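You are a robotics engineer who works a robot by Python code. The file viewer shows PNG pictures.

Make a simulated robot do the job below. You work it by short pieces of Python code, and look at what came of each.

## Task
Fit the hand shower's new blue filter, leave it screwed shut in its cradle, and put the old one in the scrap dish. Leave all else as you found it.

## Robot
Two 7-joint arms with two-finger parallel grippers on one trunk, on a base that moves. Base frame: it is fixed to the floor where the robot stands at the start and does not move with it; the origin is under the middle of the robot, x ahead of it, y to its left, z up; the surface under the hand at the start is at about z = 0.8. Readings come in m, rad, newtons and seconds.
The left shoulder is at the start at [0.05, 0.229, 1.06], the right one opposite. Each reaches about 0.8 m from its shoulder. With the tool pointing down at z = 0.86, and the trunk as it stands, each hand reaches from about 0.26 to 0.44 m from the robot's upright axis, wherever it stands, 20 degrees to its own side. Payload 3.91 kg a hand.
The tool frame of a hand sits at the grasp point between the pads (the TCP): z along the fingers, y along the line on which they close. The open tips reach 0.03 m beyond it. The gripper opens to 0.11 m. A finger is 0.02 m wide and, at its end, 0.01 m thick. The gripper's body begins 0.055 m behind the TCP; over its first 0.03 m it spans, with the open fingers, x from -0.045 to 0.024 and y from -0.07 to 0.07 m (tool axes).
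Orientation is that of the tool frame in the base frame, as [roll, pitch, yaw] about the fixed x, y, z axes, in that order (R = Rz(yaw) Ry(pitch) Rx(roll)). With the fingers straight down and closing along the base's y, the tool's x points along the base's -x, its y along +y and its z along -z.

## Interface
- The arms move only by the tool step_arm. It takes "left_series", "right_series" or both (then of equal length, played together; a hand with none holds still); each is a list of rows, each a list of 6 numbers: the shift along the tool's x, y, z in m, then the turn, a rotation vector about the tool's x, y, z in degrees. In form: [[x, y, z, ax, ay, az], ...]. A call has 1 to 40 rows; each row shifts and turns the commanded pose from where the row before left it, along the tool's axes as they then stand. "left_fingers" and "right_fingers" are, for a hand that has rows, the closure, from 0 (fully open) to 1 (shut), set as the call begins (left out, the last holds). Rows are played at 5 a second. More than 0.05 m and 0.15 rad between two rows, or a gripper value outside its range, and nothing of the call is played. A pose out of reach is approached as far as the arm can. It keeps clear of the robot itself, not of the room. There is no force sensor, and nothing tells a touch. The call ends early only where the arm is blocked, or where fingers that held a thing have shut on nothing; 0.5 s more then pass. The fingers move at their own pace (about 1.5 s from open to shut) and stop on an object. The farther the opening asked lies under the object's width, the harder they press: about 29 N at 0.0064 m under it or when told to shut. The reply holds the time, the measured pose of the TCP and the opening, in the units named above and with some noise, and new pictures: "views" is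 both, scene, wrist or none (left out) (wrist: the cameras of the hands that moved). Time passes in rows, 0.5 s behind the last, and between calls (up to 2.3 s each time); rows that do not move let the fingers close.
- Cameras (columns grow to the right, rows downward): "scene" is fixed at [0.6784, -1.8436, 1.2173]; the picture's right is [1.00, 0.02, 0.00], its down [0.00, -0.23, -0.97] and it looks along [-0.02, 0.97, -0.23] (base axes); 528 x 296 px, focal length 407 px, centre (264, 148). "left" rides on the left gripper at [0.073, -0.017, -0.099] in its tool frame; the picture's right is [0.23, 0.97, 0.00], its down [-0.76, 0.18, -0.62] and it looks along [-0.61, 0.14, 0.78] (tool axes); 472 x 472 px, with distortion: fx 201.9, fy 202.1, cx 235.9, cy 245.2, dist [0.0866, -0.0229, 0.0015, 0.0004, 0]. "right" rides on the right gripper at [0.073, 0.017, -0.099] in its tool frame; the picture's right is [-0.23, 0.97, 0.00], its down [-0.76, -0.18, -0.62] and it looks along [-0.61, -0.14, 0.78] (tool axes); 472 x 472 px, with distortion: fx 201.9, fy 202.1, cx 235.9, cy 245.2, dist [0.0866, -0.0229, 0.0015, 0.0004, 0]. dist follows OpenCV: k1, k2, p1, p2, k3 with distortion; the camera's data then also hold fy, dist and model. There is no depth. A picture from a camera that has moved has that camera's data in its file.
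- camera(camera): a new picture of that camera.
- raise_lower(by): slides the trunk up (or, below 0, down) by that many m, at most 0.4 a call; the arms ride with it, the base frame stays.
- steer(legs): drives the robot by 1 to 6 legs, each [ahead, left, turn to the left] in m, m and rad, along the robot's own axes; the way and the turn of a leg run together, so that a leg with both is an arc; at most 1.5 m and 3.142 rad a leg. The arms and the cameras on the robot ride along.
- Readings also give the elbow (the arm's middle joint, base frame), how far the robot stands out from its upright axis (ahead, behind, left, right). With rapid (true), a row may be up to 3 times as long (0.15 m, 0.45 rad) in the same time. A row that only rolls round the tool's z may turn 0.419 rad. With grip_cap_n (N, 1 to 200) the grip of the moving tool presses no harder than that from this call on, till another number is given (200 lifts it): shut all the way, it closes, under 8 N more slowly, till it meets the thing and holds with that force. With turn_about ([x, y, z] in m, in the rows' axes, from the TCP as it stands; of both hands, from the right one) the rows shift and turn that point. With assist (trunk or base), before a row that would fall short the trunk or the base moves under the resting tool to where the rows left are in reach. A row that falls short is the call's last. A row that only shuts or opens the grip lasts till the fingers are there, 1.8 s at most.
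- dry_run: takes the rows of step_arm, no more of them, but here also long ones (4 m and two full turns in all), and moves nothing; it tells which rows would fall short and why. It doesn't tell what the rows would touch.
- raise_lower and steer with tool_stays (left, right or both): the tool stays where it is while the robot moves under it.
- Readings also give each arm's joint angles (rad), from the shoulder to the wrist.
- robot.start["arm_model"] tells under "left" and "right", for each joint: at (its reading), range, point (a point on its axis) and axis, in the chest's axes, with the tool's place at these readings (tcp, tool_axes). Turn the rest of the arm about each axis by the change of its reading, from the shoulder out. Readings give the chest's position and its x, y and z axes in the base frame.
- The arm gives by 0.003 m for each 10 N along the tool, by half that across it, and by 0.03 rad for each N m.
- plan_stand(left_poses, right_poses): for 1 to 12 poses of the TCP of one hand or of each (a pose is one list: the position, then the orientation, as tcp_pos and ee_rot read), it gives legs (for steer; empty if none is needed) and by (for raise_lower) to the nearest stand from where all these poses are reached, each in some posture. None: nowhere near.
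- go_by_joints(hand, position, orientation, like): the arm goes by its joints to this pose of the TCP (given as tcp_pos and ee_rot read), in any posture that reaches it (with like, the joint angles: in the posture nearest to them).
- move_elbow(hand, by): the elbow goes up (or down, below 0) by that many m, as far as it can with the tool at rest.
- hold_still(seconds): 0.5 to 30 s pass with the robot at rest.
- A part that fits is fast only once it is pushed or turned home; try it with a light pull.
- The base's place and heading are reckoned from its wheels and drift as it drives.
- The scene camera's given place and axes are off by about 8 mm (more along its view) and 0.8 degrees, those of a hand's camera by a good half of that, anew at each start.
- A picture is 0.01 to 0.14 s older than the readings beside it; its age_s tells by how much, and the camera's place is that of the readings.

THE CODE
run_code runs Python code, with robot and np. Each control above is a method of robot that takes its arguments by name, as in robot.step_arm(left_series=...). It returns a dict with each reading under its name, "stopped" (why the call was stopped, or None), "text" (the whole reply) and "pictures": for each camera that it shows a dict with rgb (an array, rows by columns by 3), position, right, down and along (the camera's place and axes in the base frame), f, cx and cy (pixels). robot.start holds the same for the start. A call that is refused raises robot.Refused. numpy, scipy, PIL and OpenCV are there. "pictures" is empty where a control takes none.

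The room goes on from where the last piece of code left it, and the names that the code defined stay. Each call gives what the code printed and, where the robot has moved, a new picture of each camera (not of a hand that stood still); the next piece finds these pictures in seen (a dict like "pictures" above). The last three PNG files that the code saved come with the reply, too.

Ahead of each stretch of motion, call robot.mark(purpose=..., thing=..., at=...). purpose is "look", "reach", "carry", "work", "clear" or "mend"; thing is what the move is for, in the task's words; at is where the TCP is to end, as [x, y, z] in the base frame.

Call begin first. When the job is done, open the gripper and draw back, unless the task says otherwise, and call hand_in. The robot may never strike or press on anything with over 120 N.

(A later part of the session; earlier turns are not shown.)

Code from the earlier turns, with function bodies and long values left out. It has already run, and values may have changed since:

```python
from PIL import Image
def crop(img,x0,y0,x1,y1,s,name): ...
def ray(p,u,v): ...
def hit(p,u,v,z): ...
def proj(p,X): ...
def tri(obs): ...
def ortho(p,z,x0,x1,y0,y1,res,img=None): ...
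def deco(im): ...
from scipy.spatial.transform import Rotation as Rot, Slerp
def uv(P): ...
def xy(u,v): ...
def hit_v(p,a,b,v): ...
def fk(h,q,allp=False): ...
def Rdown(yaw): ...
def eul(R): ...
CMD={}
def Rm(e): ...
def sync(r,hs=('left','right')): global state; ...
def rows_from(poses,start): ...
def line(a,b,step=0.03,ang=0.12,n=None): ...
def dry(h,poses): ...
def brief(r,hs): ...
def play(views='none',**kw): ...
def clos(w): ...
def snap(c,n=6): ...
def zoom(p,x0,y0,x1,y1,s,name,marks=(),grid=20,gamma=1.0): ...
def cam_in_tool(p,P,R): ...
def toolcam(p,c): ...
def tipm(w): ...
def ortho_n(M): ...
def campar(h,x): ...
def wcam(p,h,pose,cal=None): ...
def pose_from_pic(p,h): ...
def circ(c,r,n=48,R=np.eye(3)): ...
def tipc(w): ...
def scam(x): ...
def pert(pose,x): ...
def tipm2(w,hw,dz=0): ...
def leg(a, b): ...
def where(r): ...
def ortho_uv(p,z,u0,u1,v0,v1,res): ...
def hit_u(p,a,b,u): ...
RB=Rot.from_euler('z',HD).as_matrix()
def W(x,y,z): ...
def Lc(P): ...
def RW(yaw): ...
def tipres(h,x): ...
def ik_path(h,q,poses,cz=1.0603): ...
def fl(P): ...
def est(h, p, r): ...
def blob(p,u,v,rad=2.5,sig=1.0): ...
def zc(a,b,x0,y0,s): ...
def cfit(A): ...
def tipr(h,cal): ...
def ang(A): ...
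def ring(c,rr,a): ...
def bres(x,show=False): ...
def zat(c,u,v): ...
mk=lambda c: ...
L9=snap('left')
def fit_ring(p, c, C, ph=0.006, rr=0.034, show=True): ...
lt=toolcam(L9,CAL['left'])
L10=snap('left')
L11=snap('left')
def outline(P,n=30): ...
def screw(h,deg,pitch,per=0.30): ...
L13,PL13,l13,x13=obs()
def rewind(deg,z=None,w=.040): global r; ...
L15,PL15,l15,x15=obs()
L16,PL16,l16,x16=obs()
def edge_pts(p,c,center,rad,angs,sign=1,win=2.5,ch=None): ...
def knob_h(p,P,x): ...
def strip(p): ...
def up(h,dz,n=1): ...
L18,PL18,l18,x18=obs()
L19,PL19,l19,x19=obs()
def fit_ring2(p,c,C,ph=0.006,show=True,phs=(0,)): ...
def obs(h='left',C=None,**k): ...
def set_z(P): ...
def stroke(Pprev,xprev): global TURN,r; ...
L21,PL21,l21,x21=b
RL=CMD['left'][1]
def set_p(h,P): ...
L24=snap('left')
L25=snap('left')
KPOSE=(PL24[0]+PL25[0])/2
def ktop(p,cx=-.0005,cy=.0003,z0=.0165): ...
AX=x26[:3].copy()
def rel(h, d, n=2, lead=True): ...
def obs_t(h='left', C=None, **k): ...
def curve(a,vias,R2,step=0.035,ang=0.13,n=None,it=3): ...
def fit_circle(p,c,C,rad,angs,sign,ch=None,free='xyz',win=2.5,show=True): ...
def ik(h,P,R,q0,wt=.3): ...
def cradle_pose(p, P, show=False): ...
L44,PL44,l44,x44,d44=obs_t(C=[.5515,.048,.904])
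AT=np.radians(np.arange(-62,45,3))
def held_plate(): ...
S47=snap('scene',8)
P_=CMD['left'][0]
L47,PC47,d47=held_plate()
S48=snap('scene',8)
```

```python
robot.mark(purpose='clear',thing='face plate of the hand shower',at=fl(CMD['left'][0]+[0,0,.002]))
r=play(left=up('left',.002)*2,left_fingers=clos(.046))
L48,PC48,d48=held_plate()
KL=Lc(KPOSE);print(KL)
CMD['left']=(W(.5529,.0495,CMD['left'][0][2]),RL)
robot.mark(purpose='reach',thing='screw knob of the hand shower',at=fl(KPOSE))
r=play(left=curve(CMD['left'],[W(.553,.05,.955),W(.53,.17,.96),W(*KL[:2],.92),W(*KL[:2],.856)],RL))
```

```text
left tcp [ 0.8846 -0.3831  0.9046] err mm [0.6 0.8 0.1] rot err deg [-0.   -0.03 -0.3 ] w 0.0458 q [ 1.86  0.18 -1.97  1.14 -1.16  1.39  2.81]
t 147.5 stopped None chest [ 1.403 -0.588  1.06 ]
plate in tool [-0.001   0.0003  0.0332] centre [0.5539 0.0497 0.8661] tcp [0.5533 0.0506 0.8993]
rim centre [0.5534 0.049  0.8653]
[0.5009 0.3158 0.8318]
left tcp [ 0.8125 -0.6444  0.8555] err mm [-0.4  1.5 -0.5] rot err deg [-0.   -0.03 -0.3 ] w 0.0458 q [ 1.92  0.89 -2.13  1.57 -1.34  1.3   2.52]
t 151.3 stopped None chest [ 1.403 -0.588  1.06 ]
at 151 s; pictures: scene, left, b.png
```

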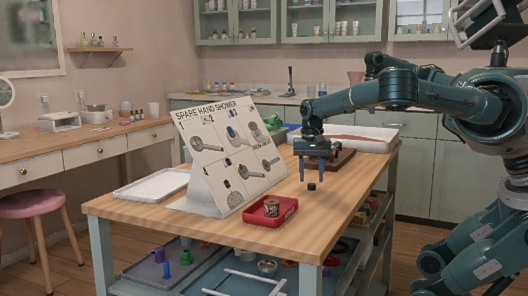

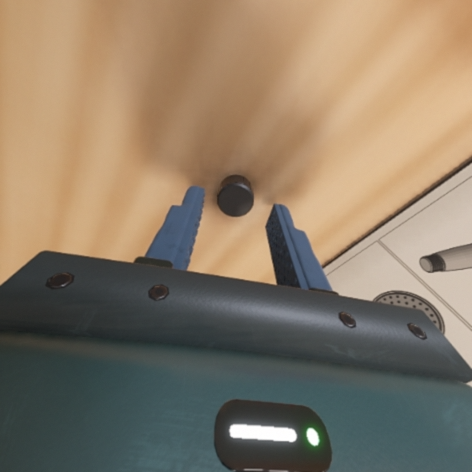

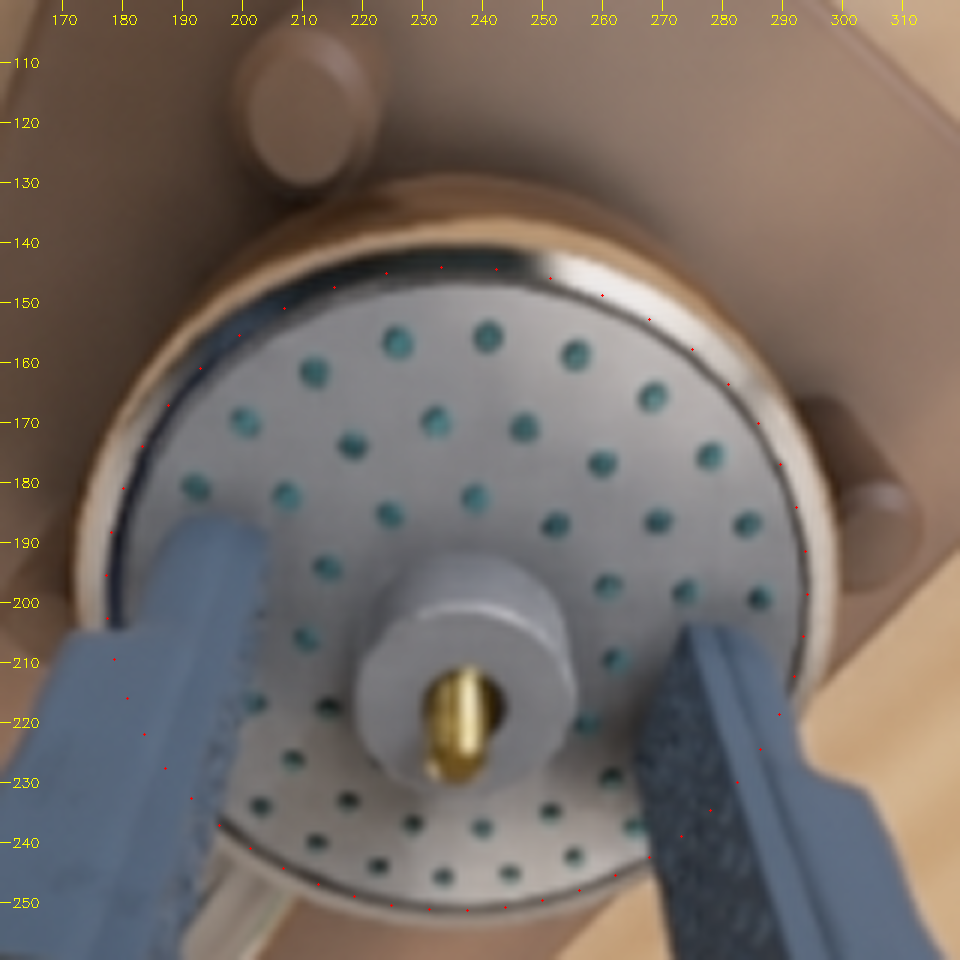

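```python
L49=snap('left');PL49=est('left',L49,r)
AK=np.radians(np.arange(85,276,5))
xk25,_=fit_circle(L25,lt,[-.0005,.0003,.0180],.013,AK,1,free='xyr')
xk,_=fit_circle(L49,lt,[-.0005,.0003,.018+PL49[0][2]-KPOSE[2]],.013,AK,1,free='xyr',win=4)
zoom(L49,190,150,290,250,9,'b.png',grid=10,gamma=.7,marks=[proj(lt,circ(xk[:3],xk[3]))])
```

```text
cmd [0.5009 0.3158 0.856 ] cam [0.5025 0.3173 0.8558] read [0.502  0.3147 0.8555] fk [0.5017 0.3158 0.8555]
circle mm [ 0.24  0.23 18.   13.54] n 39 med 0.079
circle mm [ 0.1  -1.13 41.76 13.51] n 39 med 0.031
at 151 s; pictures: b.png
```

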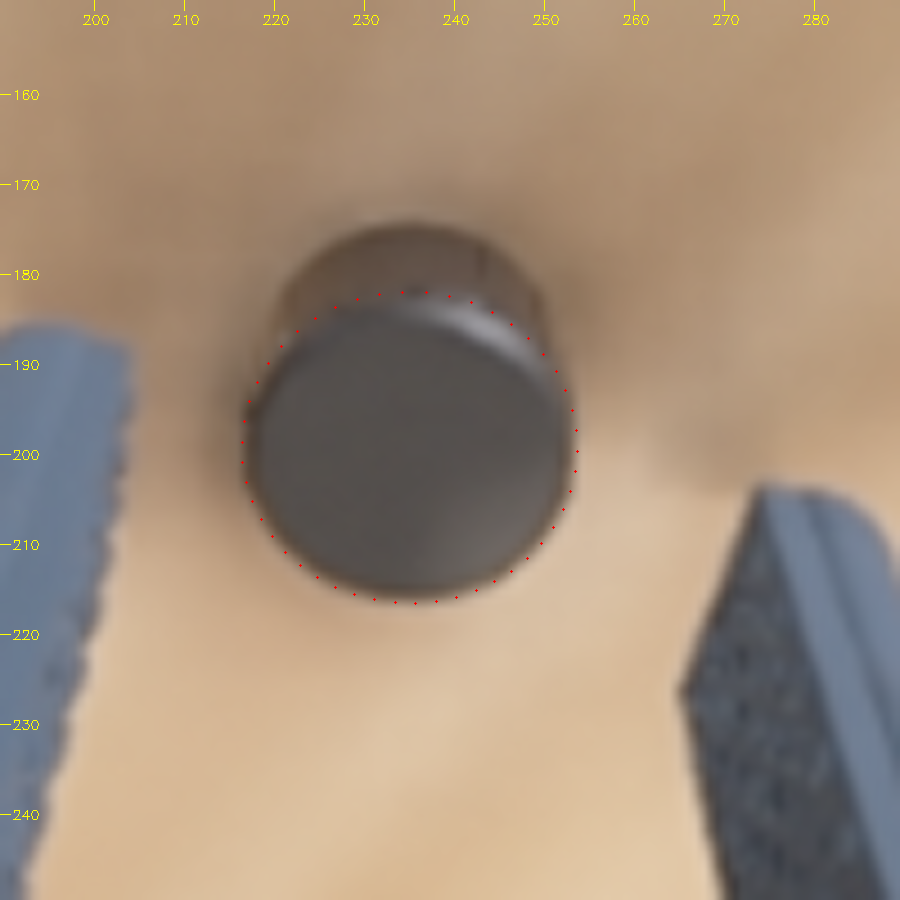

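```python
r=play(left=rel('left',[-.0001,-.0014,.0236],n=3))
L50=snap('left');xk,_=fit_circle(L50,lt,[.0002,.0002,.018],.0135,AK,1,free='xyr')
dd=xk[:3]-xk25[:3];dd[2]=0;print(dd)
if abs(dd[0])>.0008: r=play(left=rel('left',dd,n=1))
r=play(left=[CMD['left']],left_fingers=1.0)
L51=snap('left');print('top',ktop(L24),ktop(L51));PL51=est('left',L51,r)
CMD['left']=(PL51[0],RL)
robot.mark(purpose='carry',thing='screw knob of the hand shower',at=fl(W(.5527,.0488,.922)))
if abs(r['left_grip_width']-.0257)<.002:
    r=play(left=curve(CMD['left'],[W(.502,.31,.93),W(.54,.10,.955),W(.5527,.0488,.95),W(.5527,.0488,.935)],RL))
```

```text
left tcp [ 0.8135 -0.6438  0.8311] err mm [-0.8  2.1 -1.3] rot err deg [-0.   -0.03 -0.3 ] w 0.0458 q [ 1.88  0.88 -2.14  1.57 -1.37  1.25  2.53]
t 152.2 stopped None chest [ 1.402 -0.588  1.06 ]
circle mm [ 0.18  0.75 18.   13.55] n 39 med 0.051
[-0.0001  0.0005  0.    ]
left tcp [ 0.8135 -0.6442  0.8315] err mm [-0.8  1.7 -0.9] rot err deg [-0.   -0.03 -0.3 ] w 0.0256 q [ 1.88  0.89 -2.14  1.57 -1.37  1.25  2.53]
t 153.0 stopped None chest [ 1.403 -0.588  1.06 ]
top 0.016915456901363618 0.017276934998014463
cmd [0.4997 0.3152 0.8324] cam [0.5006 0.3156 0.8322] read [0.5012 0.3141 0.8315] fk [0.5001 0.3151 0.8316]
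left tcp [ 0.8873 -0.3836  0.9352] err mm [1.  0.4 0.2] rot err deg [-0.   -0.03 -0.3 ] w 0.0256 q [ 1.9   0.18 -1.94  1.13 -1.14  1.45  2.81]
t 156.4 stopped None chest [ 1.403 -0.588  1.06 ]
at 156 s; pictures: scene, left
```

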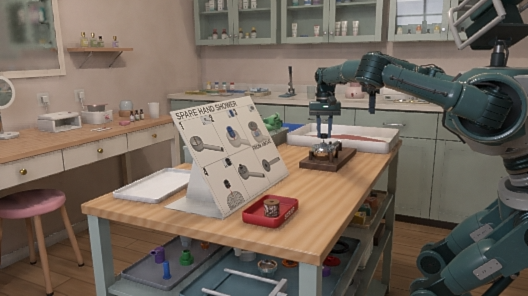

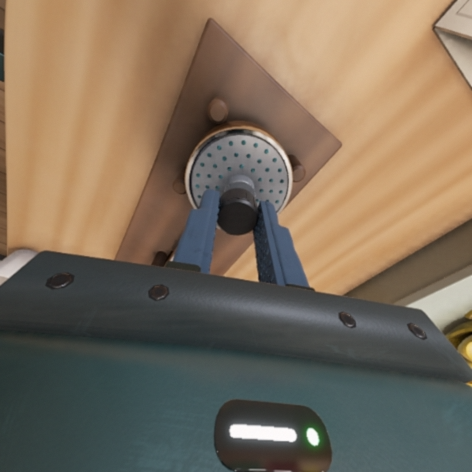

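```python
def over_head(show=True):
    p=snap('left');P=pose_from_pic(p,'left');c=wcam(p,'left',P)
    x=fit_ring2(p,c,AX-[0,0,.001],ph=-.005,show=False);d=P[1].T@(W(*x[:3])-P[0])
    print('ring in tool',d,'ring',x[:3],'phase',round(np.degrees(x[3]),2),'knob top in tool',round(ktop(p)*1e3,2),'knob_h',knob_h(p,P,x))
    return p,P,x,d
L52,PL52,x52,d52=over_head()
Pc=cradle_pose(L52,PL52);print('knob bottom now',Lc(Pc[0]+Pc[1]@[-.0005,.0003,.032]))
Pc=cradle_pose(L21,PL21);print('knob bottom when on the stud',Lc(Pc[0]+Pc[1]@[-.0005,.0003,.032]),ktop(L21))
zoom(L52,170,120,310,260,7,'b.png',grid=10,gamma=.8)
S49=snap('scene',8);zoom(S49,305,120,345,165,22,'a.png',grid=2,gamma=.8)
```

```text
ring in tool [-0.0003  0.0023  0.0648] ring [0.5526 0.0508 0.8717] phase -0.16 knob top in tool 17.44 knob_h (np.float64(16.66), np.float64(48.15))
knob bottom now [0.5523 0.0487 0.898 ]
knob bottom when on the stud [0.5539 0.0494 0.8888] 0.016950595356911187
at 156 s; pictures: b.png, a.png
```

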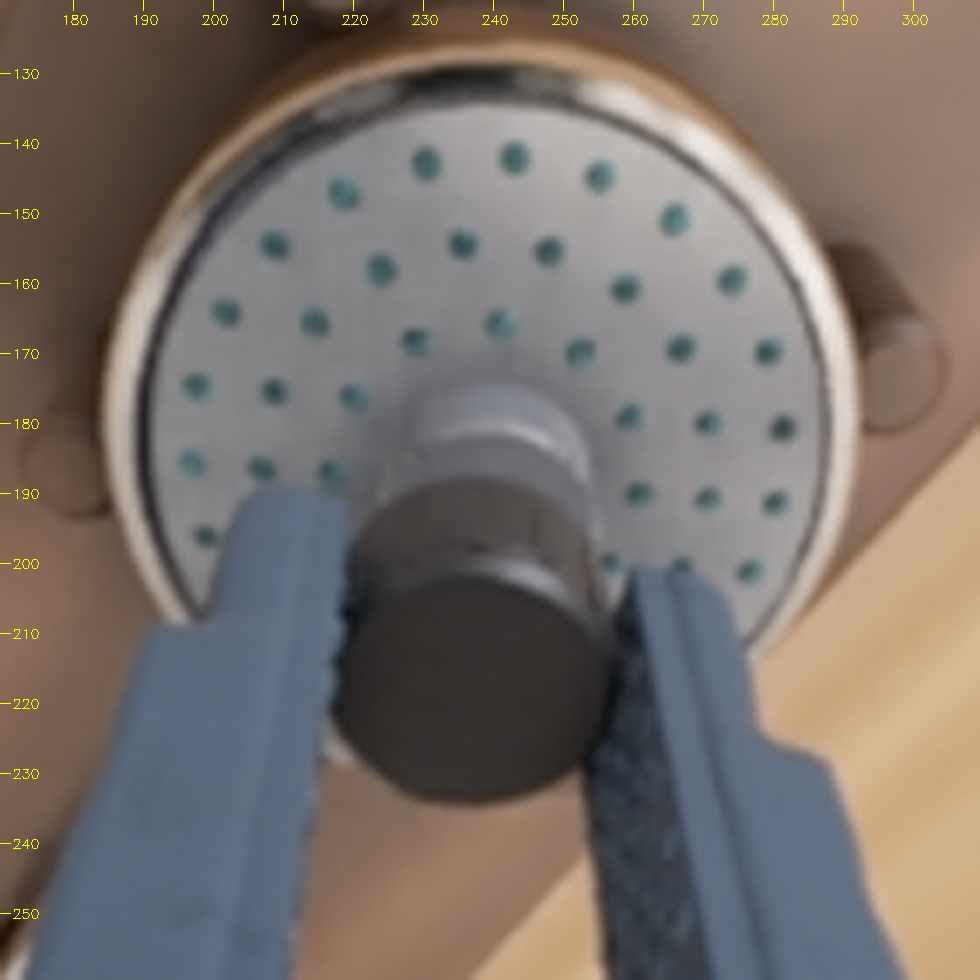

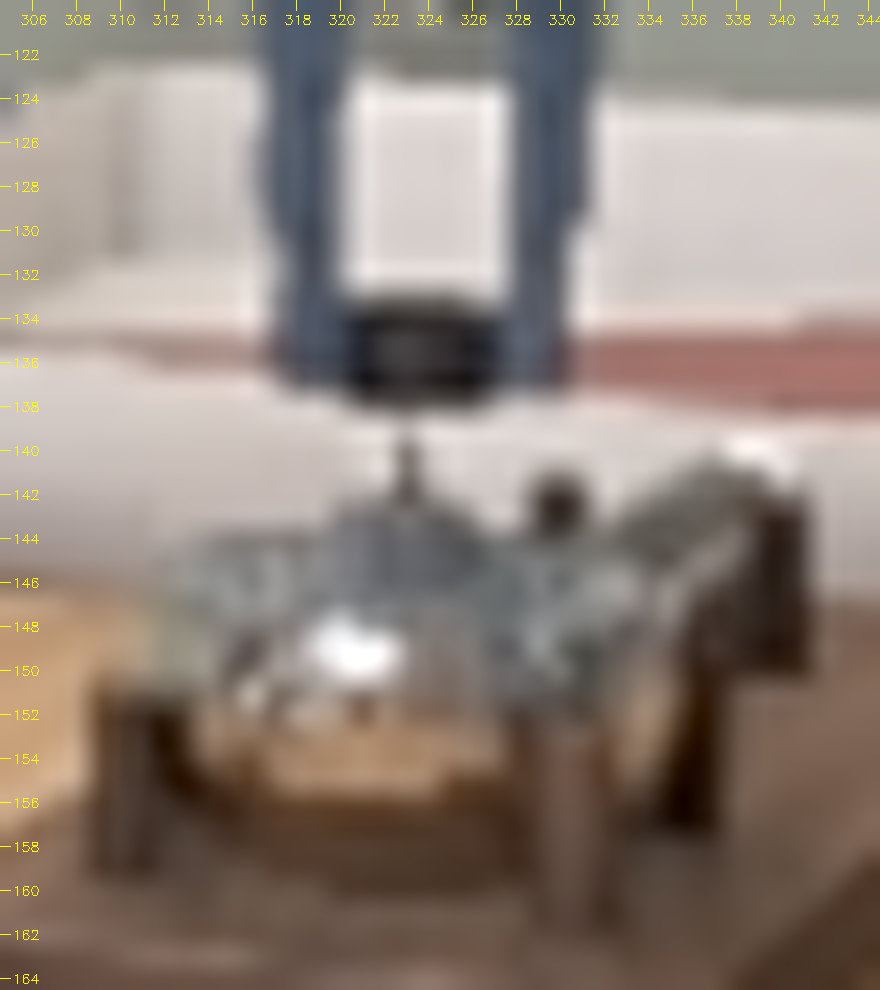

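```python
r=play(left=line(CMD['left'],(CMD['left'][0]+RB@np.array([.0013,.0003,-.003]),RL),n=2))
L53,PL53,x53,d53=over_head()
Pc=cradle_pose(L53,PL53);kb=Lc(Pc[0]+Pc[1]@[-.0005,.0003,.032]);print('knob bottom',kb)
e=np.array([.5536,.0490])-kb[:2]
if np.linalg.norm(e)<.0012:
    P_=CMD['left'][0]+RB@np.r_[e*.8,0]
    r=play(left=[(P_-[0,0,z],RL) for z in(.0015,.004,.007,.0095,.0115)])
    L54,PL54,x54,d54=over_head();est('left',L54,r)
    Pc=cradle_pose(L54,PL54);print('knob bottom',Lc(Pc[0]+Pc[1]@[-.0005,.0003,.032]))
    zoom(L54,170,120,310,260,7,'b.png',grid=10,gamma=.8)
S50=snap('scene',8);zoom(S50,305,120,345,165,22,'a.png',grid=2,gamma=.8)
```

```text
left tcp [ 0.8855 -0.3831  0.9318] err mm [ 0.5  0.6 -0.2] rot err deg [-0.   -0.03 -0.3 ] w 0.0256 q [ 1.9   0.17 -1.94  1.12 -1.14  1.44  2.8 ]
t 157.2 stopped None chest [ 1.402 -0.588  1.06 ]
ring in tool [-0.0005 -0.0003  0.0619] ring [0.5534 0.05   0.8713] phase -0.22 knob top in tool 17.41 knob_h (np.float64(16.69), np.float64(45.25))
knob bottom [0.5543 0.0498 0.8954]
left tcp [ 0.887  -0.3833  0.9227] err mm [1.2 0.1 2.2] rot err deg [-0.01 -0.15 -0.3 ] w 0.0256 q [ 1.88  0.18 -1.95  1.13 -1.15  1.43  2.81]
t 158.2 stopped None chest [ 1.403 -0.588  1.06 ]
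ring in tool [-0.0004  0.0009  0.0519] ring [0.5534 0.0495 0.8726] phase -0.13 knob top in tool 17.48 knob_h (np.float64(16.68), np.float64(35.21))
cmd [0.5534 0.0485 0.9205] cam [0.5525 0.0495 0.9245] read [0.5524 0.0479 0.9227] fk [0.5522 0.0494 0.922 ]
knob bottom [0.5533 0.0493 0.8858]
at 158 s; pictures: scene, left, b.png, a.png
```

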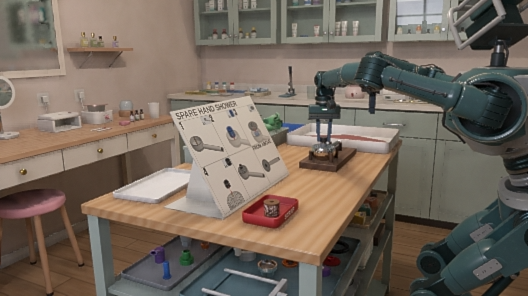

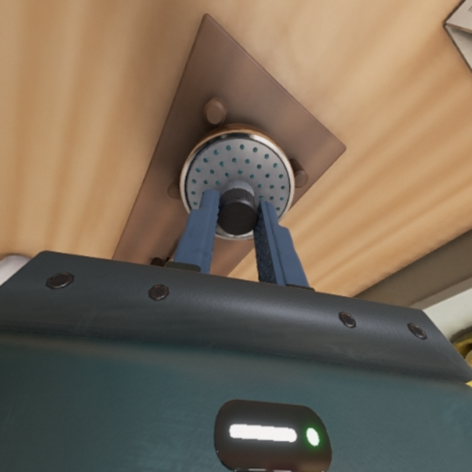

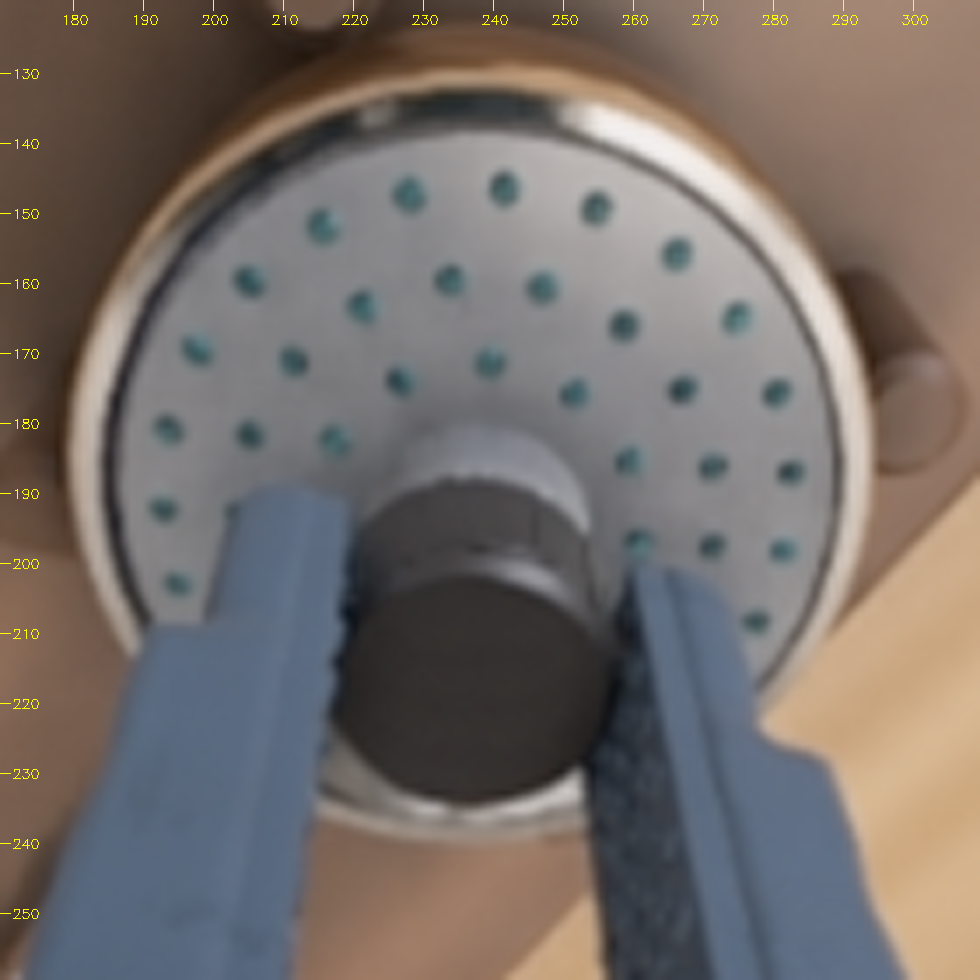

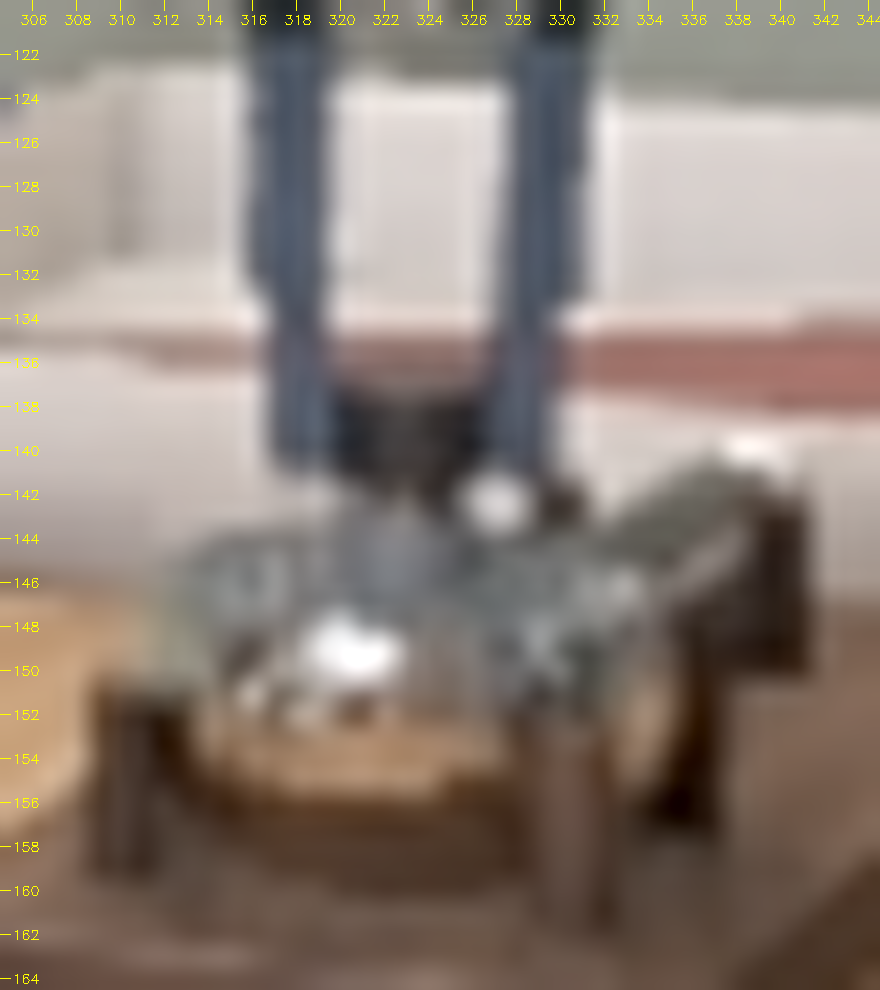

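```python
robot.mark(purpose='work',thing='screw knob of the hand shower',at=fl(W(.5527,.049,.918)))
r=play(left=screw('left',-320,.001));TIN=320
L55,PL55,x55,d55=over_head();PE=est('left',L55,r)
zoom(L55,170,120,310,260,7,'b.png',grid=10,gamma=.8)
Image.fromarray(np.hstack([strip(p_) for p_ in (L54,L55)])).save('a.png')
```

```text
left tcp [ 0.8869 -0.3847  0.9218] err mm [ 1.1 -1.3  2.2] rot err deg [ 0.16 -0.14 -0.2 ] w 0.0256 q [ 1.69  0.22 -1.61  1.14 -1.45  1.61 -2.73]
t 162.5 stopped None chest [ 1.402 -0.587  1.061]
ring in tool [-0.0008  0.0008  0.0513] ring [0.5525 0.0487 0.8723] phase -0.23 knob top in tool 17.29 knob_h (np.float64(16.69), np.float64(34.6))
cmd [0.5534 0.0485 0.9196] cam [0.5514 0.0486 0.9236] read [0.5519 0.0492 0.9218] fk [0.5519 0.0485 0.9204]
at 162 s; pictures: scene, left, b.png, a.png
```

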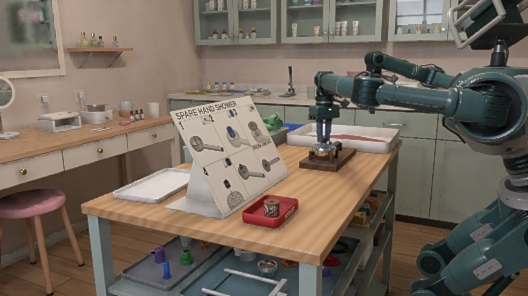

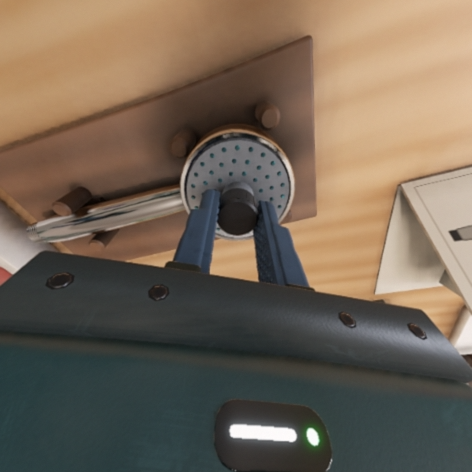

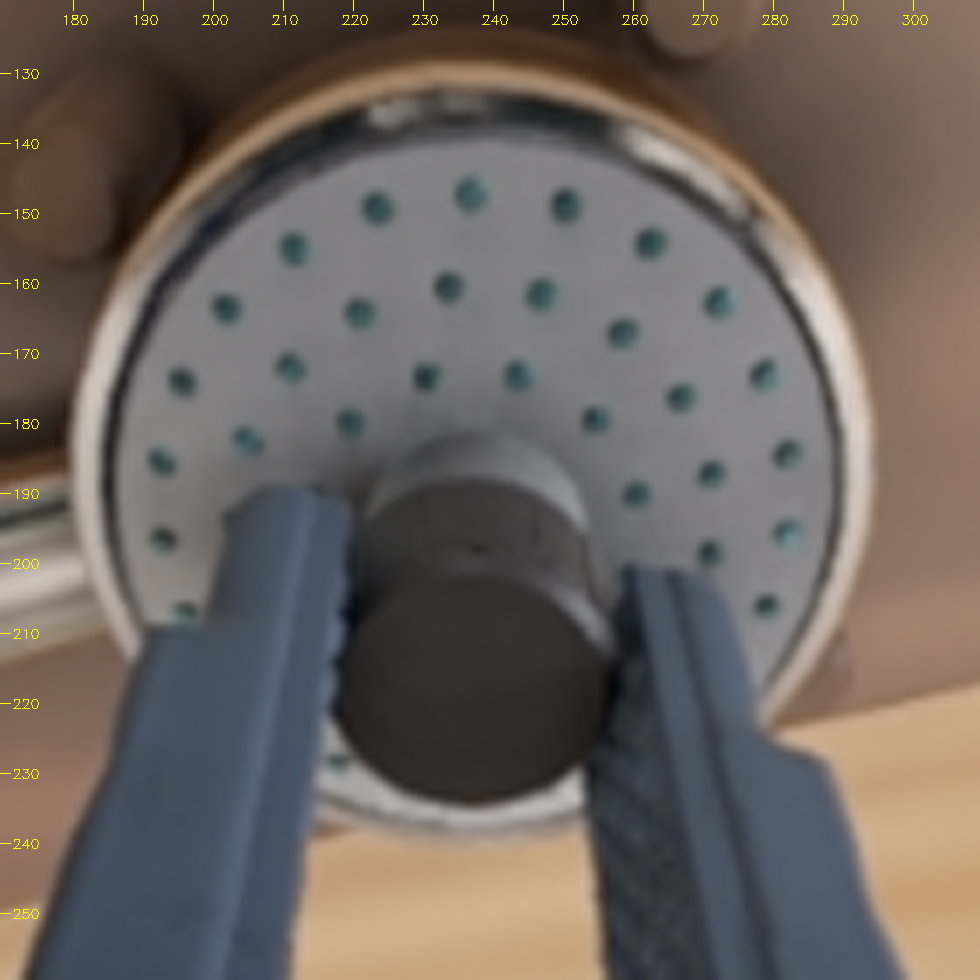

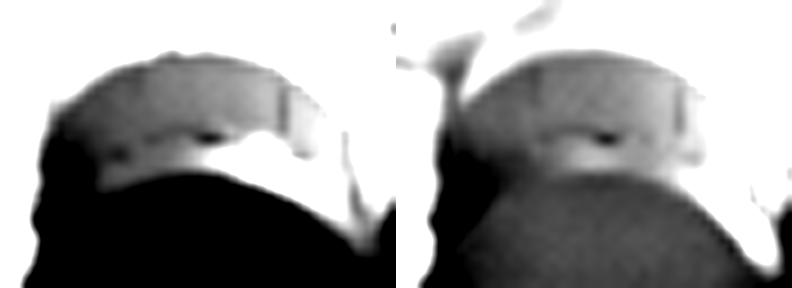

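```python
def rim_in_tool(p,d):
    xr,_=fit_circle(p,lt,d+[0,0,.0003],.0403,np.radians(np.r_[np.arange(-85,-35,4),np.arange(20,95,4),np.arange(165,200,4)]),1,free='xy',win=1.5,show=False);return xr[:3]
HIST=[]
def stroke_in(deg=320,per=.30):
    global r,TIN
    rewind(320)
    p0,P0_,x0_,d0=over_head();a=rim_in_tool(p0,d0);print('rim in tool',a)
    e=a-[-.0003,.0003,0];e[2]=0
    if np.linalg.norm(e)<.0005: e*=0
    keep=CMD['left'];CMD['left']=(keep[0]+keep[1]@e,keep[1])
    ps=[CMD['left']]*2+screw('left',-deg,.0008,per);CMD['left']=keep
    r=play(left=ps,left_fingers=1.0);TIN+=deg
    p1,P1_,x1_,d1=over_head();print('TIN',TIN,'rim in tool',rim_in_tool(p1,d1),'top over ring',(d0[2]-ktop(p0,*a[:2]))*1e3,(d1[2]-ktop(p1,*rim_in_tool(p1,d1)[:2]))*1e3)
    HIST.append((p0,p1,d0,d1))
stroke_in()
if not r['stopped']: stroke_in()
Image.fromarray(np.vstack([np.hstack([strip(h_[0]),strip(h_[1])]) for h_ in HIST])).save('a.png')
```

```text
left tcp [ 0.8869 -0.3843  0.9209] err mm [ 1.1 -0.9  1.3] rot err deg [ 0.08  0.2  -0.13] w 0.0395 q [ 1.88  0.18 -1.94  1.14 -1.17  1.42  2.82]
t 166.1 stopped None chest [ 1.402 -0.588  1.06 ]
ring in tool [-0.0007  0.0006  0.0497] ring [0.5522 0.0499 0.8717] phase -0.26 knob top in tool 15.63 knob_h (np.float64(16.11), np.float64(33.58))
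rim in tool [-0.0012  0.0001  0.05  ]
left tcp [ 0.8851 -0.383   0.9212] err mm [-1.  -0.5  2.3] rot err deg [-0.29 -0.38 -0.48] w 0.0263 q [ 1.7   0.21 -1.62  1.12 -1.44  1.61 -2.74]
t 171.2 stopped None chest [ 1.403 -0.588  1.061]
ring in tool [-0.001   0.0008  0.049 ] ring [0.5533 0.0494 0.8733] phase -0.2 knob top in tool 15.63 knob_h (np.float64(16.59), np.float64(32.43))
TIN 640 rim in tool [-0.0013  0.0006  0.0493] top over ring 33.167821123279055 32.16690945478902
left tcp [ 0.8863 -0.3818  0.9213] err mm [0.2 0.7 2.4] rot err deg [0.18 0.13 0.1 ] w 0.0398 q [ 1.87  0.18 -1.94  1.14 -1.17  1.43  2.82]
t 174.8 stopped None chest [ 1.403 -0.588  1.061]
ring in tool [ 0.     -0.0007  0.0493] ring [0.551  0.049  0.8724] phase -0.13 knob top in tool 17.77 knob_h (np.float64(16.55), np.float64(32.79))
rim in tool [-0.0005 -0.001   0.0496]
left tcp [ 0.8876 -0.3827  0.9204] err mm [ 0.2 -0.3  2.2] rot err deg [-0.04  0.15  0.03] w 0.0255 q [ 1.7   0.21 -1.61  1.14 -1.46  1.61 -2.72]
t 180.2 stopped None chest [ 1.403 -0.587  1.061]
ring in tool [-0.0003  0.0005  0.0487] ring [0.552  0.0493 0.8729] phase 0.15 knob top in tool 17.08 knob_h (np.float64(16.66), np.float64(32.03))
TIN 960 rim in tool [-0.0009  0.0006  0.049 ] top over ring 32.116692666721455 30.941132969904444
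at 180 s; pictures: scene, a.png
```

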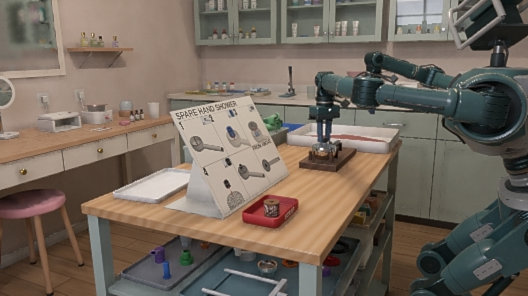

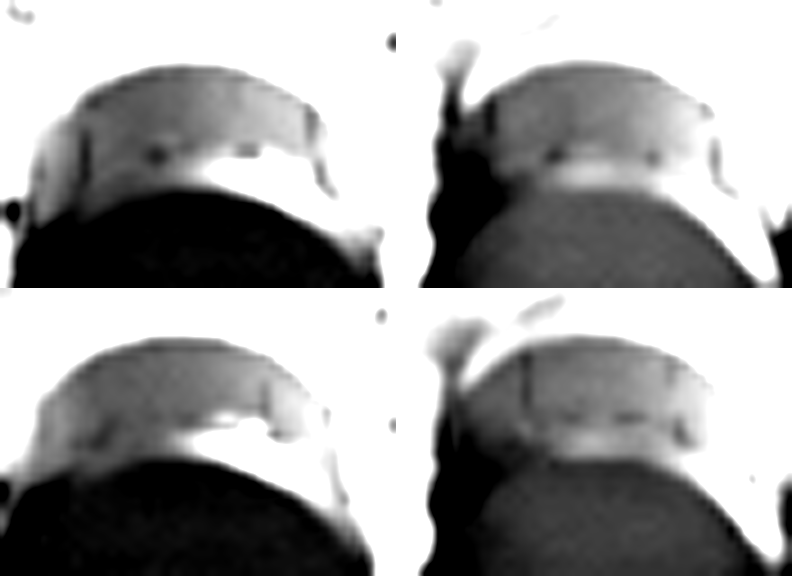

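```python
def knob_over(p):
    P=pose_from_pic(p,'left');c=wcam(p,'left',P)
    x=fit_ring2(p,c,[.552,.049,.870],ph=0,show=False);d=P[1].T@(W(*x[:3])-P[0]);a=rim_in_tool(p,d)
    return round((d[2]-ktop(p,a[0],a[1],d[2]-.032))*1e3,2),np.round((a-d)[:2]*1e3,2),round(np.degrees(x[3]),2)
Lnow=snap('left')
for n,p_ in(('tight open',L9),('tight',L10),('25',L11),('320',L13),('320 open',L15),('640',L16),('640 open',L18),('960',L19),('start',L54),('in320',L55),('in320 open',HIST[0][0]),('in640',HIST[0][1]),('in640 open',HIST[1][0]),('in960',HIST[1][1]),('now',Lnow)): print(n,knob_over(p_))
zoom(L10,170,120,310,260,7,'a.png',grid=10,gamma=.8);zoom(Lnow,170,120,310,260,7,'b.png',grid=10,gamma=.8)
```

```text
tight open (np.float64(29.9), array([-0.89,  0.28]), np.float64(0.31))
tight (np.float64(29.89), array([-0.93,  0.27]), np.float64(0.13))
25 (np.float64(29.87), array([-0.93,  0.27]), np.float64(0.47))
320 (np.float64(30.69), array([-0.65,  0.1 ]), np.float64(0.5))
320 open (np.float64(30.61), array([-0.78,  0.28]), np.float64(0.26))
640 (np.float64(31.01), array([-0.93,  0.14]), np.float64(0.31))
640 open (np.float64(31.51), array([-0.5 ,  0.45]), np.float64(0.25))
960 (np.float64(32.63), array([-0.4 , -0.02]), np.float64(0.03))
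start (np.float64(33.79), array([-0.61, -0.39]), np.float64(-0.12))
in320 (np.float64(33.04), array([-0.34, -0.11]), np.float64(-0.26))
in320 open (np.float64(33.16), array([-0.51, -0.47]), np.float64(-0.27))
in640 (np.float64(32.19), array([-0.25, -0.16]), np.float64(-0.19))
in640 open (np.float64(32.1), array([-0.53, -0.34]), np.float64(-0.13))
in960 (np.float64(30.9), array([-0.56,  0.05]), np.float64(0.14))
now (np.float64(30.93), array([-0.57,  0.05]), np.float64(0.15))
at 180 s; pictures: a.png, b.png
```

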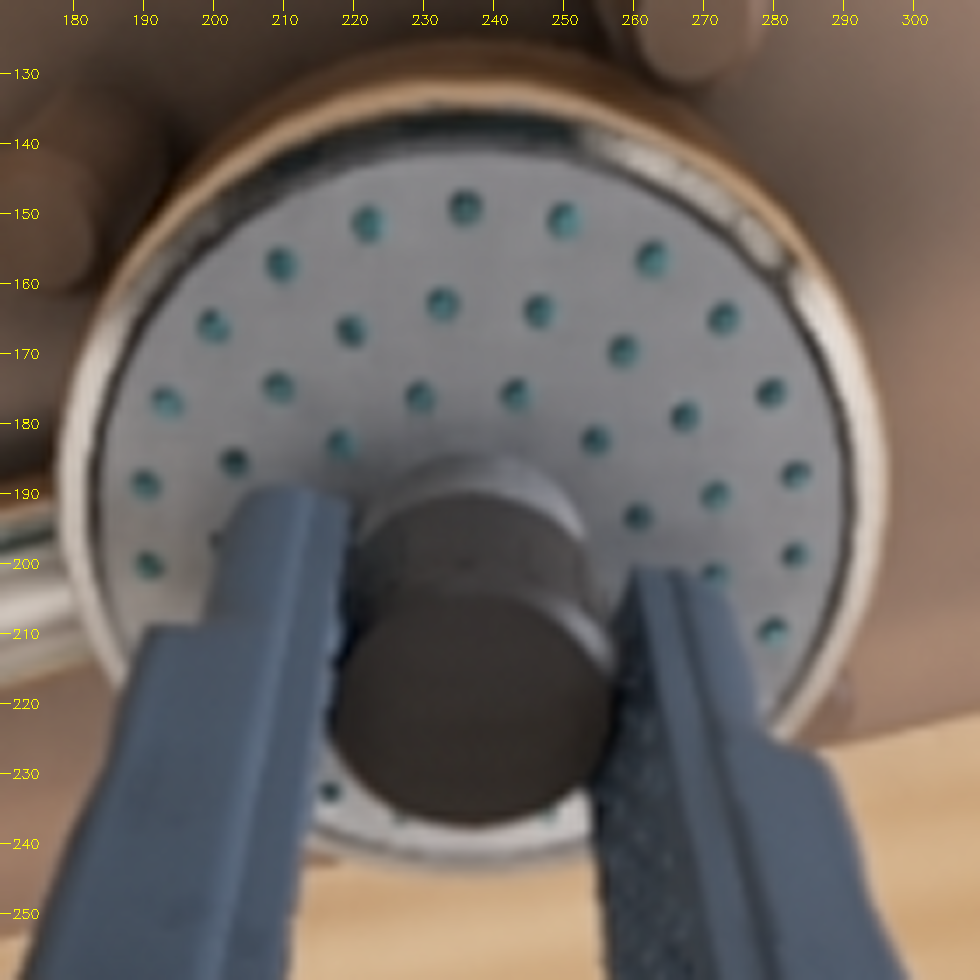

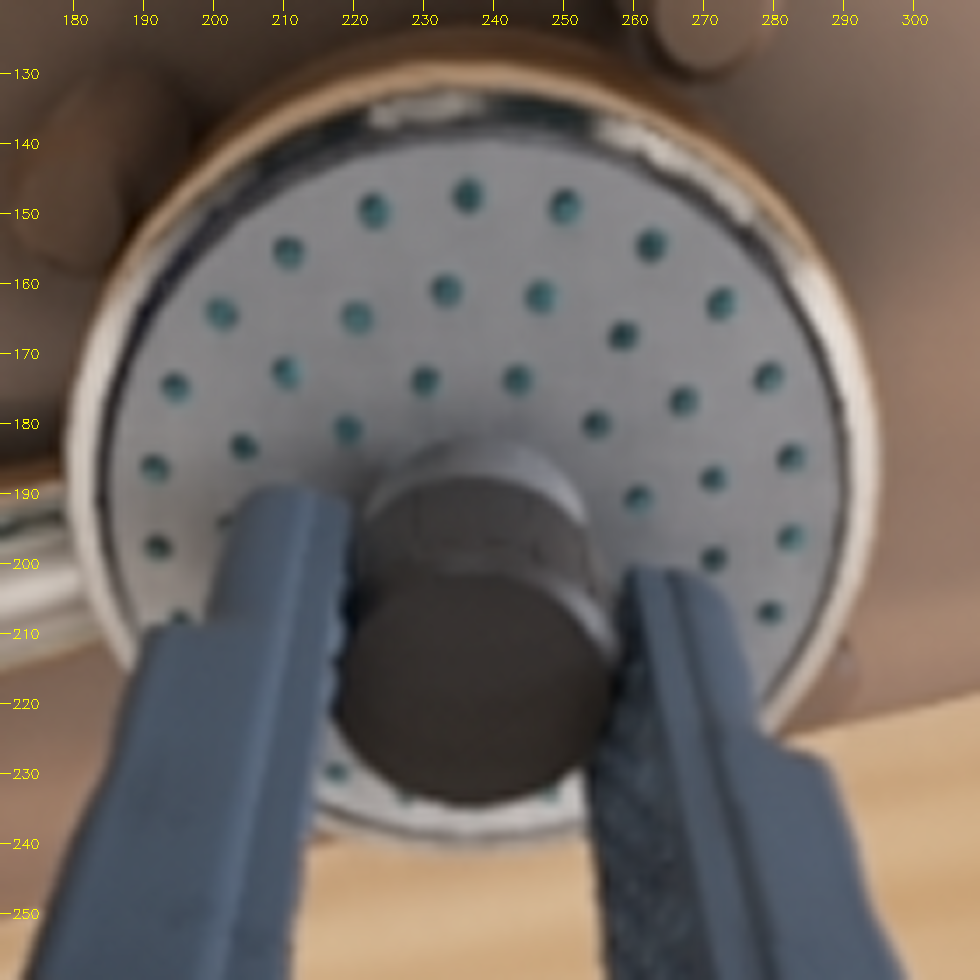

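```python
def status(tag=''):
    p=snap('left');P=pose_from_pic(p,'left');Pr=(P[0],ortho_n(P[1]+Rm(r['left_ee_rot'])))
    lag=np.degrees(Rot.from_matrix(Pr[1]@CMD['left'][1].T).as_rotvec()[2])
    k=knob_over(p);S=snap('scene',4)
    ds=np.abs(S['rgb'][160:173,297:358].astype(float)-S50['rgb'][160:173,297:358]).mean()
    print(tag,'TIN',TIN,'knob',k,'lag deg',round(lag,2),'cradle change',round(ds,1));return p,k,lag,ds
rewind(320,z=CMD['left'][0][2]-.0025)
p0,P0_,x0_,d0=over_head();a=rim_in_tool(p0,d0);print(a);status('open')
e=a-[-.0008,.0004,0];e[2]=0
keep=CMD['left'];CMD['left']=(keep[0]+keep[1]@e*.7,keep[1])
ps=[CMD['left']]*2+screw('left',-270,.001);CMD['left']=keep
r=play(left=ps,left_fingers=1.0);TIN+=270
p1,k,lag,ds=status();ims=[p0,p1]
if abs(k[2])<1 and abs(lag)<.8:
    r=play(left=screw('left',-50,.001,.22));TIN+=50
    p2,k,lag,ds=status();ims.append(p2)
Image.fromarray(np.hstack([strip(p_) for p_ in ims])).save('a.png')
```

```text
left tcp [ 0.8887 -0.3813  0.9183] err mm [1.3 1.1 2.6] rot err deg [ 0.04 -0.21 -0.02] w 0.0399 q [ 1.87  0.18 -1.93  1.14 -1.17  1.43  2.82]
t 184.5 stopped None chest [ 1.403 -0.588  1.061]
ring in tool [0.0004 0.0013 0.0475] ring [0.5513 0.0491 0.8715] phase 0.1 knob top in tool 16.5 knob_h (np.float64(15.36), np.float64(32.14))
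[-0.0001  0.0011  0.0478]
open TIN 960 knob (np.float64(31.53), array([-0.44, -0.16]), np.float64(0.1)) lag deg -0.15 cradle change 1.3
left tcp [ 0.8871 -0.3819  0.9176] err mm [0.2 0.9 2.7] rot err deg [ 0.3   0.37 -0.12] w 0.0258 q [ 1.71  0.22 -1.65  1.15 -1.43  1.58 -1.84]
t 189.0 stopped None chest [ 1.402 -0.587  1.06 ]
 TIN 1230 knob (np.float64(30.44), array([-0.87,  0.39]), np.float64(0.44)) lag deg -0.12 cradle change 2.5
left tcp [ 0.8883 -0.3822  0.9174] err mm [1.4 0.6 2.6] rot err deg [-0.29  0.33 -0.31] w 0.0258 q [ 1.69  0.21 -1.62  1.14 -1.46  1.6  -2.72]
t 190.1 stopped None chest [ 1.402 -0.587  1.06 ]
 TIN 1280 knob (np.float64(29.89), array([-0.81,  0.2 ]), np.float64(0.49)) lag deg -0.29 cradle change 2.2
at 190 s; pictures: scene, left, a.png
```

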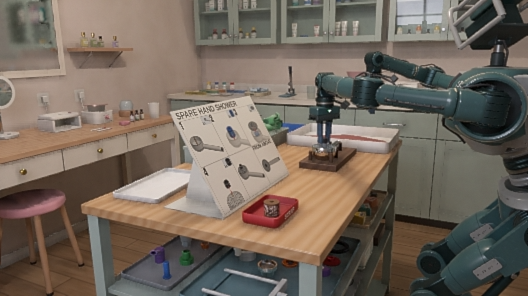

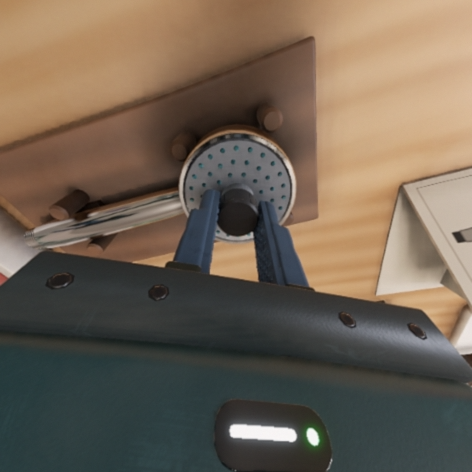

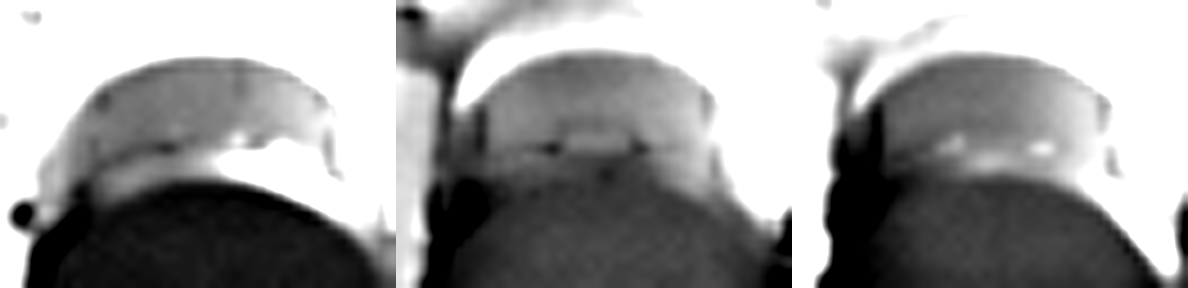

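```python
rewind(230)
p0,P0_,x0_,d0=over_head();a=rim_in_tool(p0,d0);print(a);_,k0,_,_=status('open')
e=a-[-.0008,.0004,0];e[2]=0
g=(CMD['left'][0]+CMD['left'][1]@e*.7,CMD['left'][1])
r=play(left=[g,g],left_fingers=1.0)
p1,k0,lag0,ds=status('gripped');ims=[p1]
for i in range(7):
    r=play(left=screw('left',-22,.001,.2));TIN+=22
    p2,k,lag,ds=status();ims.append(p2)
    if abs(k[2]-k0[2])>.6 or lag-lag0>.6 or r['stopped']: break
while len(ims)%4: ims.append(ims[-1])
Image.fromarray(np.vstack([np.hstack([strip(p_) for p_ in ims[j:j+4]]) for j in range(0,len(ims),4)])).save('a.png')
```

```text
left tcp [ 0.8886 -0.3826  0.9173] err mm [1.7 0.2 2.5] rot err deg [-0.03  0.06  0.19] w 0.0399 q [ 1.79  0.2  -1.8   1.14 -1.3   1.5   1.28]
t 193.2 stopped None chest [ 1.402 -0.588  1.06 ]
ring in tool [-0.0003 -0.0004  0.0473] ring [0.5517 0.0479 0.8715] phase 0.54 knob top in tool 15.95 knob_h (np.float64(15.66), np.float64(31.65))
[-0.001  -0.0004  0.0476]
open TIN 1280 knob (np.float64(30.55), array([-0.79,  0.08]), np.float64(0.57)) lag deg 0.17 cradle change 2.1
left tcp [ 0.8886 -0.3828  0.9174] err mm [1.6 0.6 2.6] rot err deg [-0.09  0.07  0.19] w 0.0262 q [ 1.79  0.2  -1.8   1.14 -1.3   1.5   1.28]
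t 194.2 stopped None chest [ 1.402 -0.588  1.06 ]
gripped TIN 1280 knob (np.float64(30.74), array([-0.77,  0.05]), np.float64(0.45)) lag deg 0.15 cradle change 1.9
left tcp [ 0.8874 -0.3831  0.9169] err mm [0.4 0.3 2.2] rot err deg [-0.08 -0.09 -0.1 ] w 0.0262 q [ 1.78  0.2  -1.77  1.14 -1.32  1.52  0.9 ]
t 195.0 stopped None chest [ 1.402 -0.588  1.06 ]
 TIN 1302 knob (np.float64(30.58), array([-0.87,  0.16]), np.float64(-0.15)) lag deg -0.08 cradle change 1.9
left tcp [ 0.8873 -0.3833  0.9168] err mm [0.3 0.1 2.1] rot err deg [-0.02 -0.06 -0.16] w 0.0262 q [ 1.78  0.2  -1.77  1.14 -1.32  1.52  0.51]
t 195.7 stopped None chest [ 1.402 -0.587  1.06 ]
 TIN 1324 knob (np.float64(30.69), array([-0.89,  0.27]), np.float64(-0.14)) lag deg -0.19 cradle change 1.9
left tcp [ 0.8872 -0.3834  0.9167] err mm [ 0.2 -0.   2.1] rot err deg [-0.04 -0.05 -0.16] w 0.0262 q [ 1.76  0.21 -1.74  1.14 -1.34  1.53  0.13]
t 196.5 stopped None chest [ 1.402 -0.587  1.06 ]
 TIN 1346 knob (np.float64(30.74), array([-0.77,  0.33]), np.float64(-0.17)) lag deg -0.14 cradle change 1.6
at 196 s; pictures: scene, left, a.png
```

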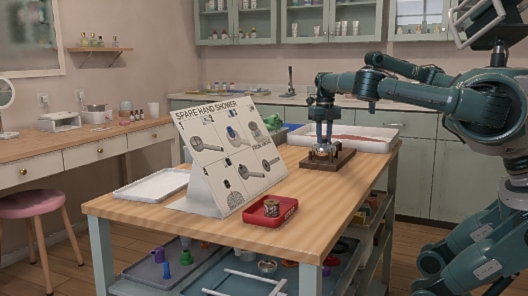

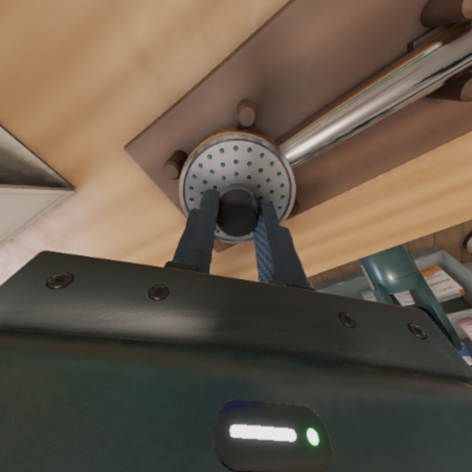

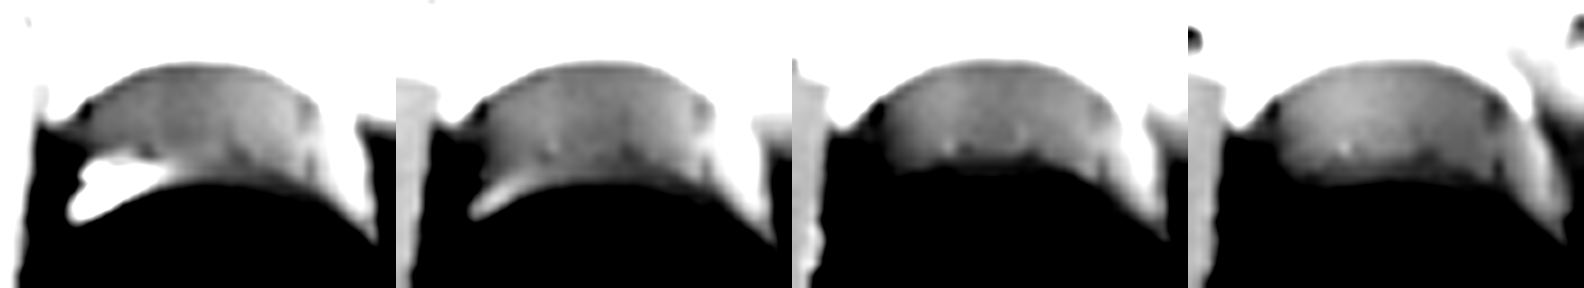

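```python
ims=[p2];w0_=r['left_grip_width']
for i in range(6):
    r=play(left=screw('left',-26,.001,.23));TIN+=26
    p2,k,lag,ds=status();ims.append(p2)
    if k[2]<-.9 or lag>.35 or r['stopped'] or abs(r['left_grip_width']-w0_)>.00035: break
while len(ims)%4: ims.append(ims[-1])
Image.fromarray(np.vstack([np.hstack([strip(p_) for p_ in ims[j:j+4]]) for j in range(0,len(ims),4)])).save('a.png')
```

```text
left tcp [ 0.8871 -0.3835  0.9167] err mm [ 0.1 -0.1  2.2] rot err deg [-0.04  0.15 -0.34] w 0.0262 q [ 1.75  0.21 -1.72  1.14 -1.37  1.55 -0.32]
t 197.3 stopped None chest [ 1.402 -0.587  1.06 ]
 TIN 1372 knob (np.float64(30.61), array([-0.73,  0.41]), np.float64(-0.22)) lag deg -0.42 cradle change 1.4
left tcp [ 0.8873 -0.3836  0.9166] err mm [ 0.3 -0.2  2.1] rot err deg [ 0.02  0.03 -0.3 ] w 0.0262 q [ 1.74  0.21 -1.69  1.14 -1.39  1.56 -0.77]
t 198.0 stopped None chest [ 1.402 -0.587  1.06 ]
 TIN 1398 knob (np.float64(30.55), array([-0.68,  0.54]), np.float64(-0.09)) lag deg -0.33 cradle change 1.5
left tcp [ 0.8874 -0.3835  0.9166] err mm [ 0.4 -0.1  2.2] rot err deg [ 0.11  0.33 -0.14] w 0.0262 q [ 1.72  0.22 -1.67  1.15 -1.42  1.57 -1.22]
t 198.8 stopped None chest [ 1.402 -0.587  1.06 ]
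 TIN 1424 knob (np.float64(30.5), array([-0.47,  0.57]), np.float64(0.18)) lag deg -0.15 cradle change 1.9
left tcp [ 0.8876 -0.3835  0.9168] err mm [ 0.6 -0.1  2.5] rot err deg [0.11 0.41 0.02] w 0.0262 q [ 1.71  0.22 -1.64  1.15 -1.44  1.58 -1.66]
t 199.6 stopped None chest [ 1.402 -0.587  1.06 ]
 TIN 1450 knob (np.float64(29.85), array([-0.78,  0.46]), np.float64(0.08)) lag deg -0.0 cradle change 2.5
left tcp [ 0.8879 -0.3831  0.917 ] err mm [0.9 0.3 2.7] rot err deg [-0.18 -0.36  0.12] w 0.0259 q [ 1.71  0.21 -1.65  1.14 -1.42  1.59 -2.12]
t 200.8 stopped None chest [ 1.401 -0.587  1.06 ]
 TIN 1476 knob (np.float64(29.82), array([-0.9 ,  0.39]), np.float64(-0.19)) lag deg 0.08 cradle change 2.3
left tcp [ 0.8881 -0.383   0.9188] err mm [1.1 0.4 4.6] rot err deg [-0.06  0.23  0.34] w 0.0261 q [ 1.7   0.21 -1.63  1.14 -1.45  1.6  -2.57]
t 201.8 stopped None chest [ 1.402 -0.587  1.06 ]
 TIN 1502 knob (np.float64(29.8), array([-0.67,  0.3 ]), np.float64(-0.34)) lag deg 0.35 cradle change 2.4
at 202 s; pictures: scene, left, a.png
```

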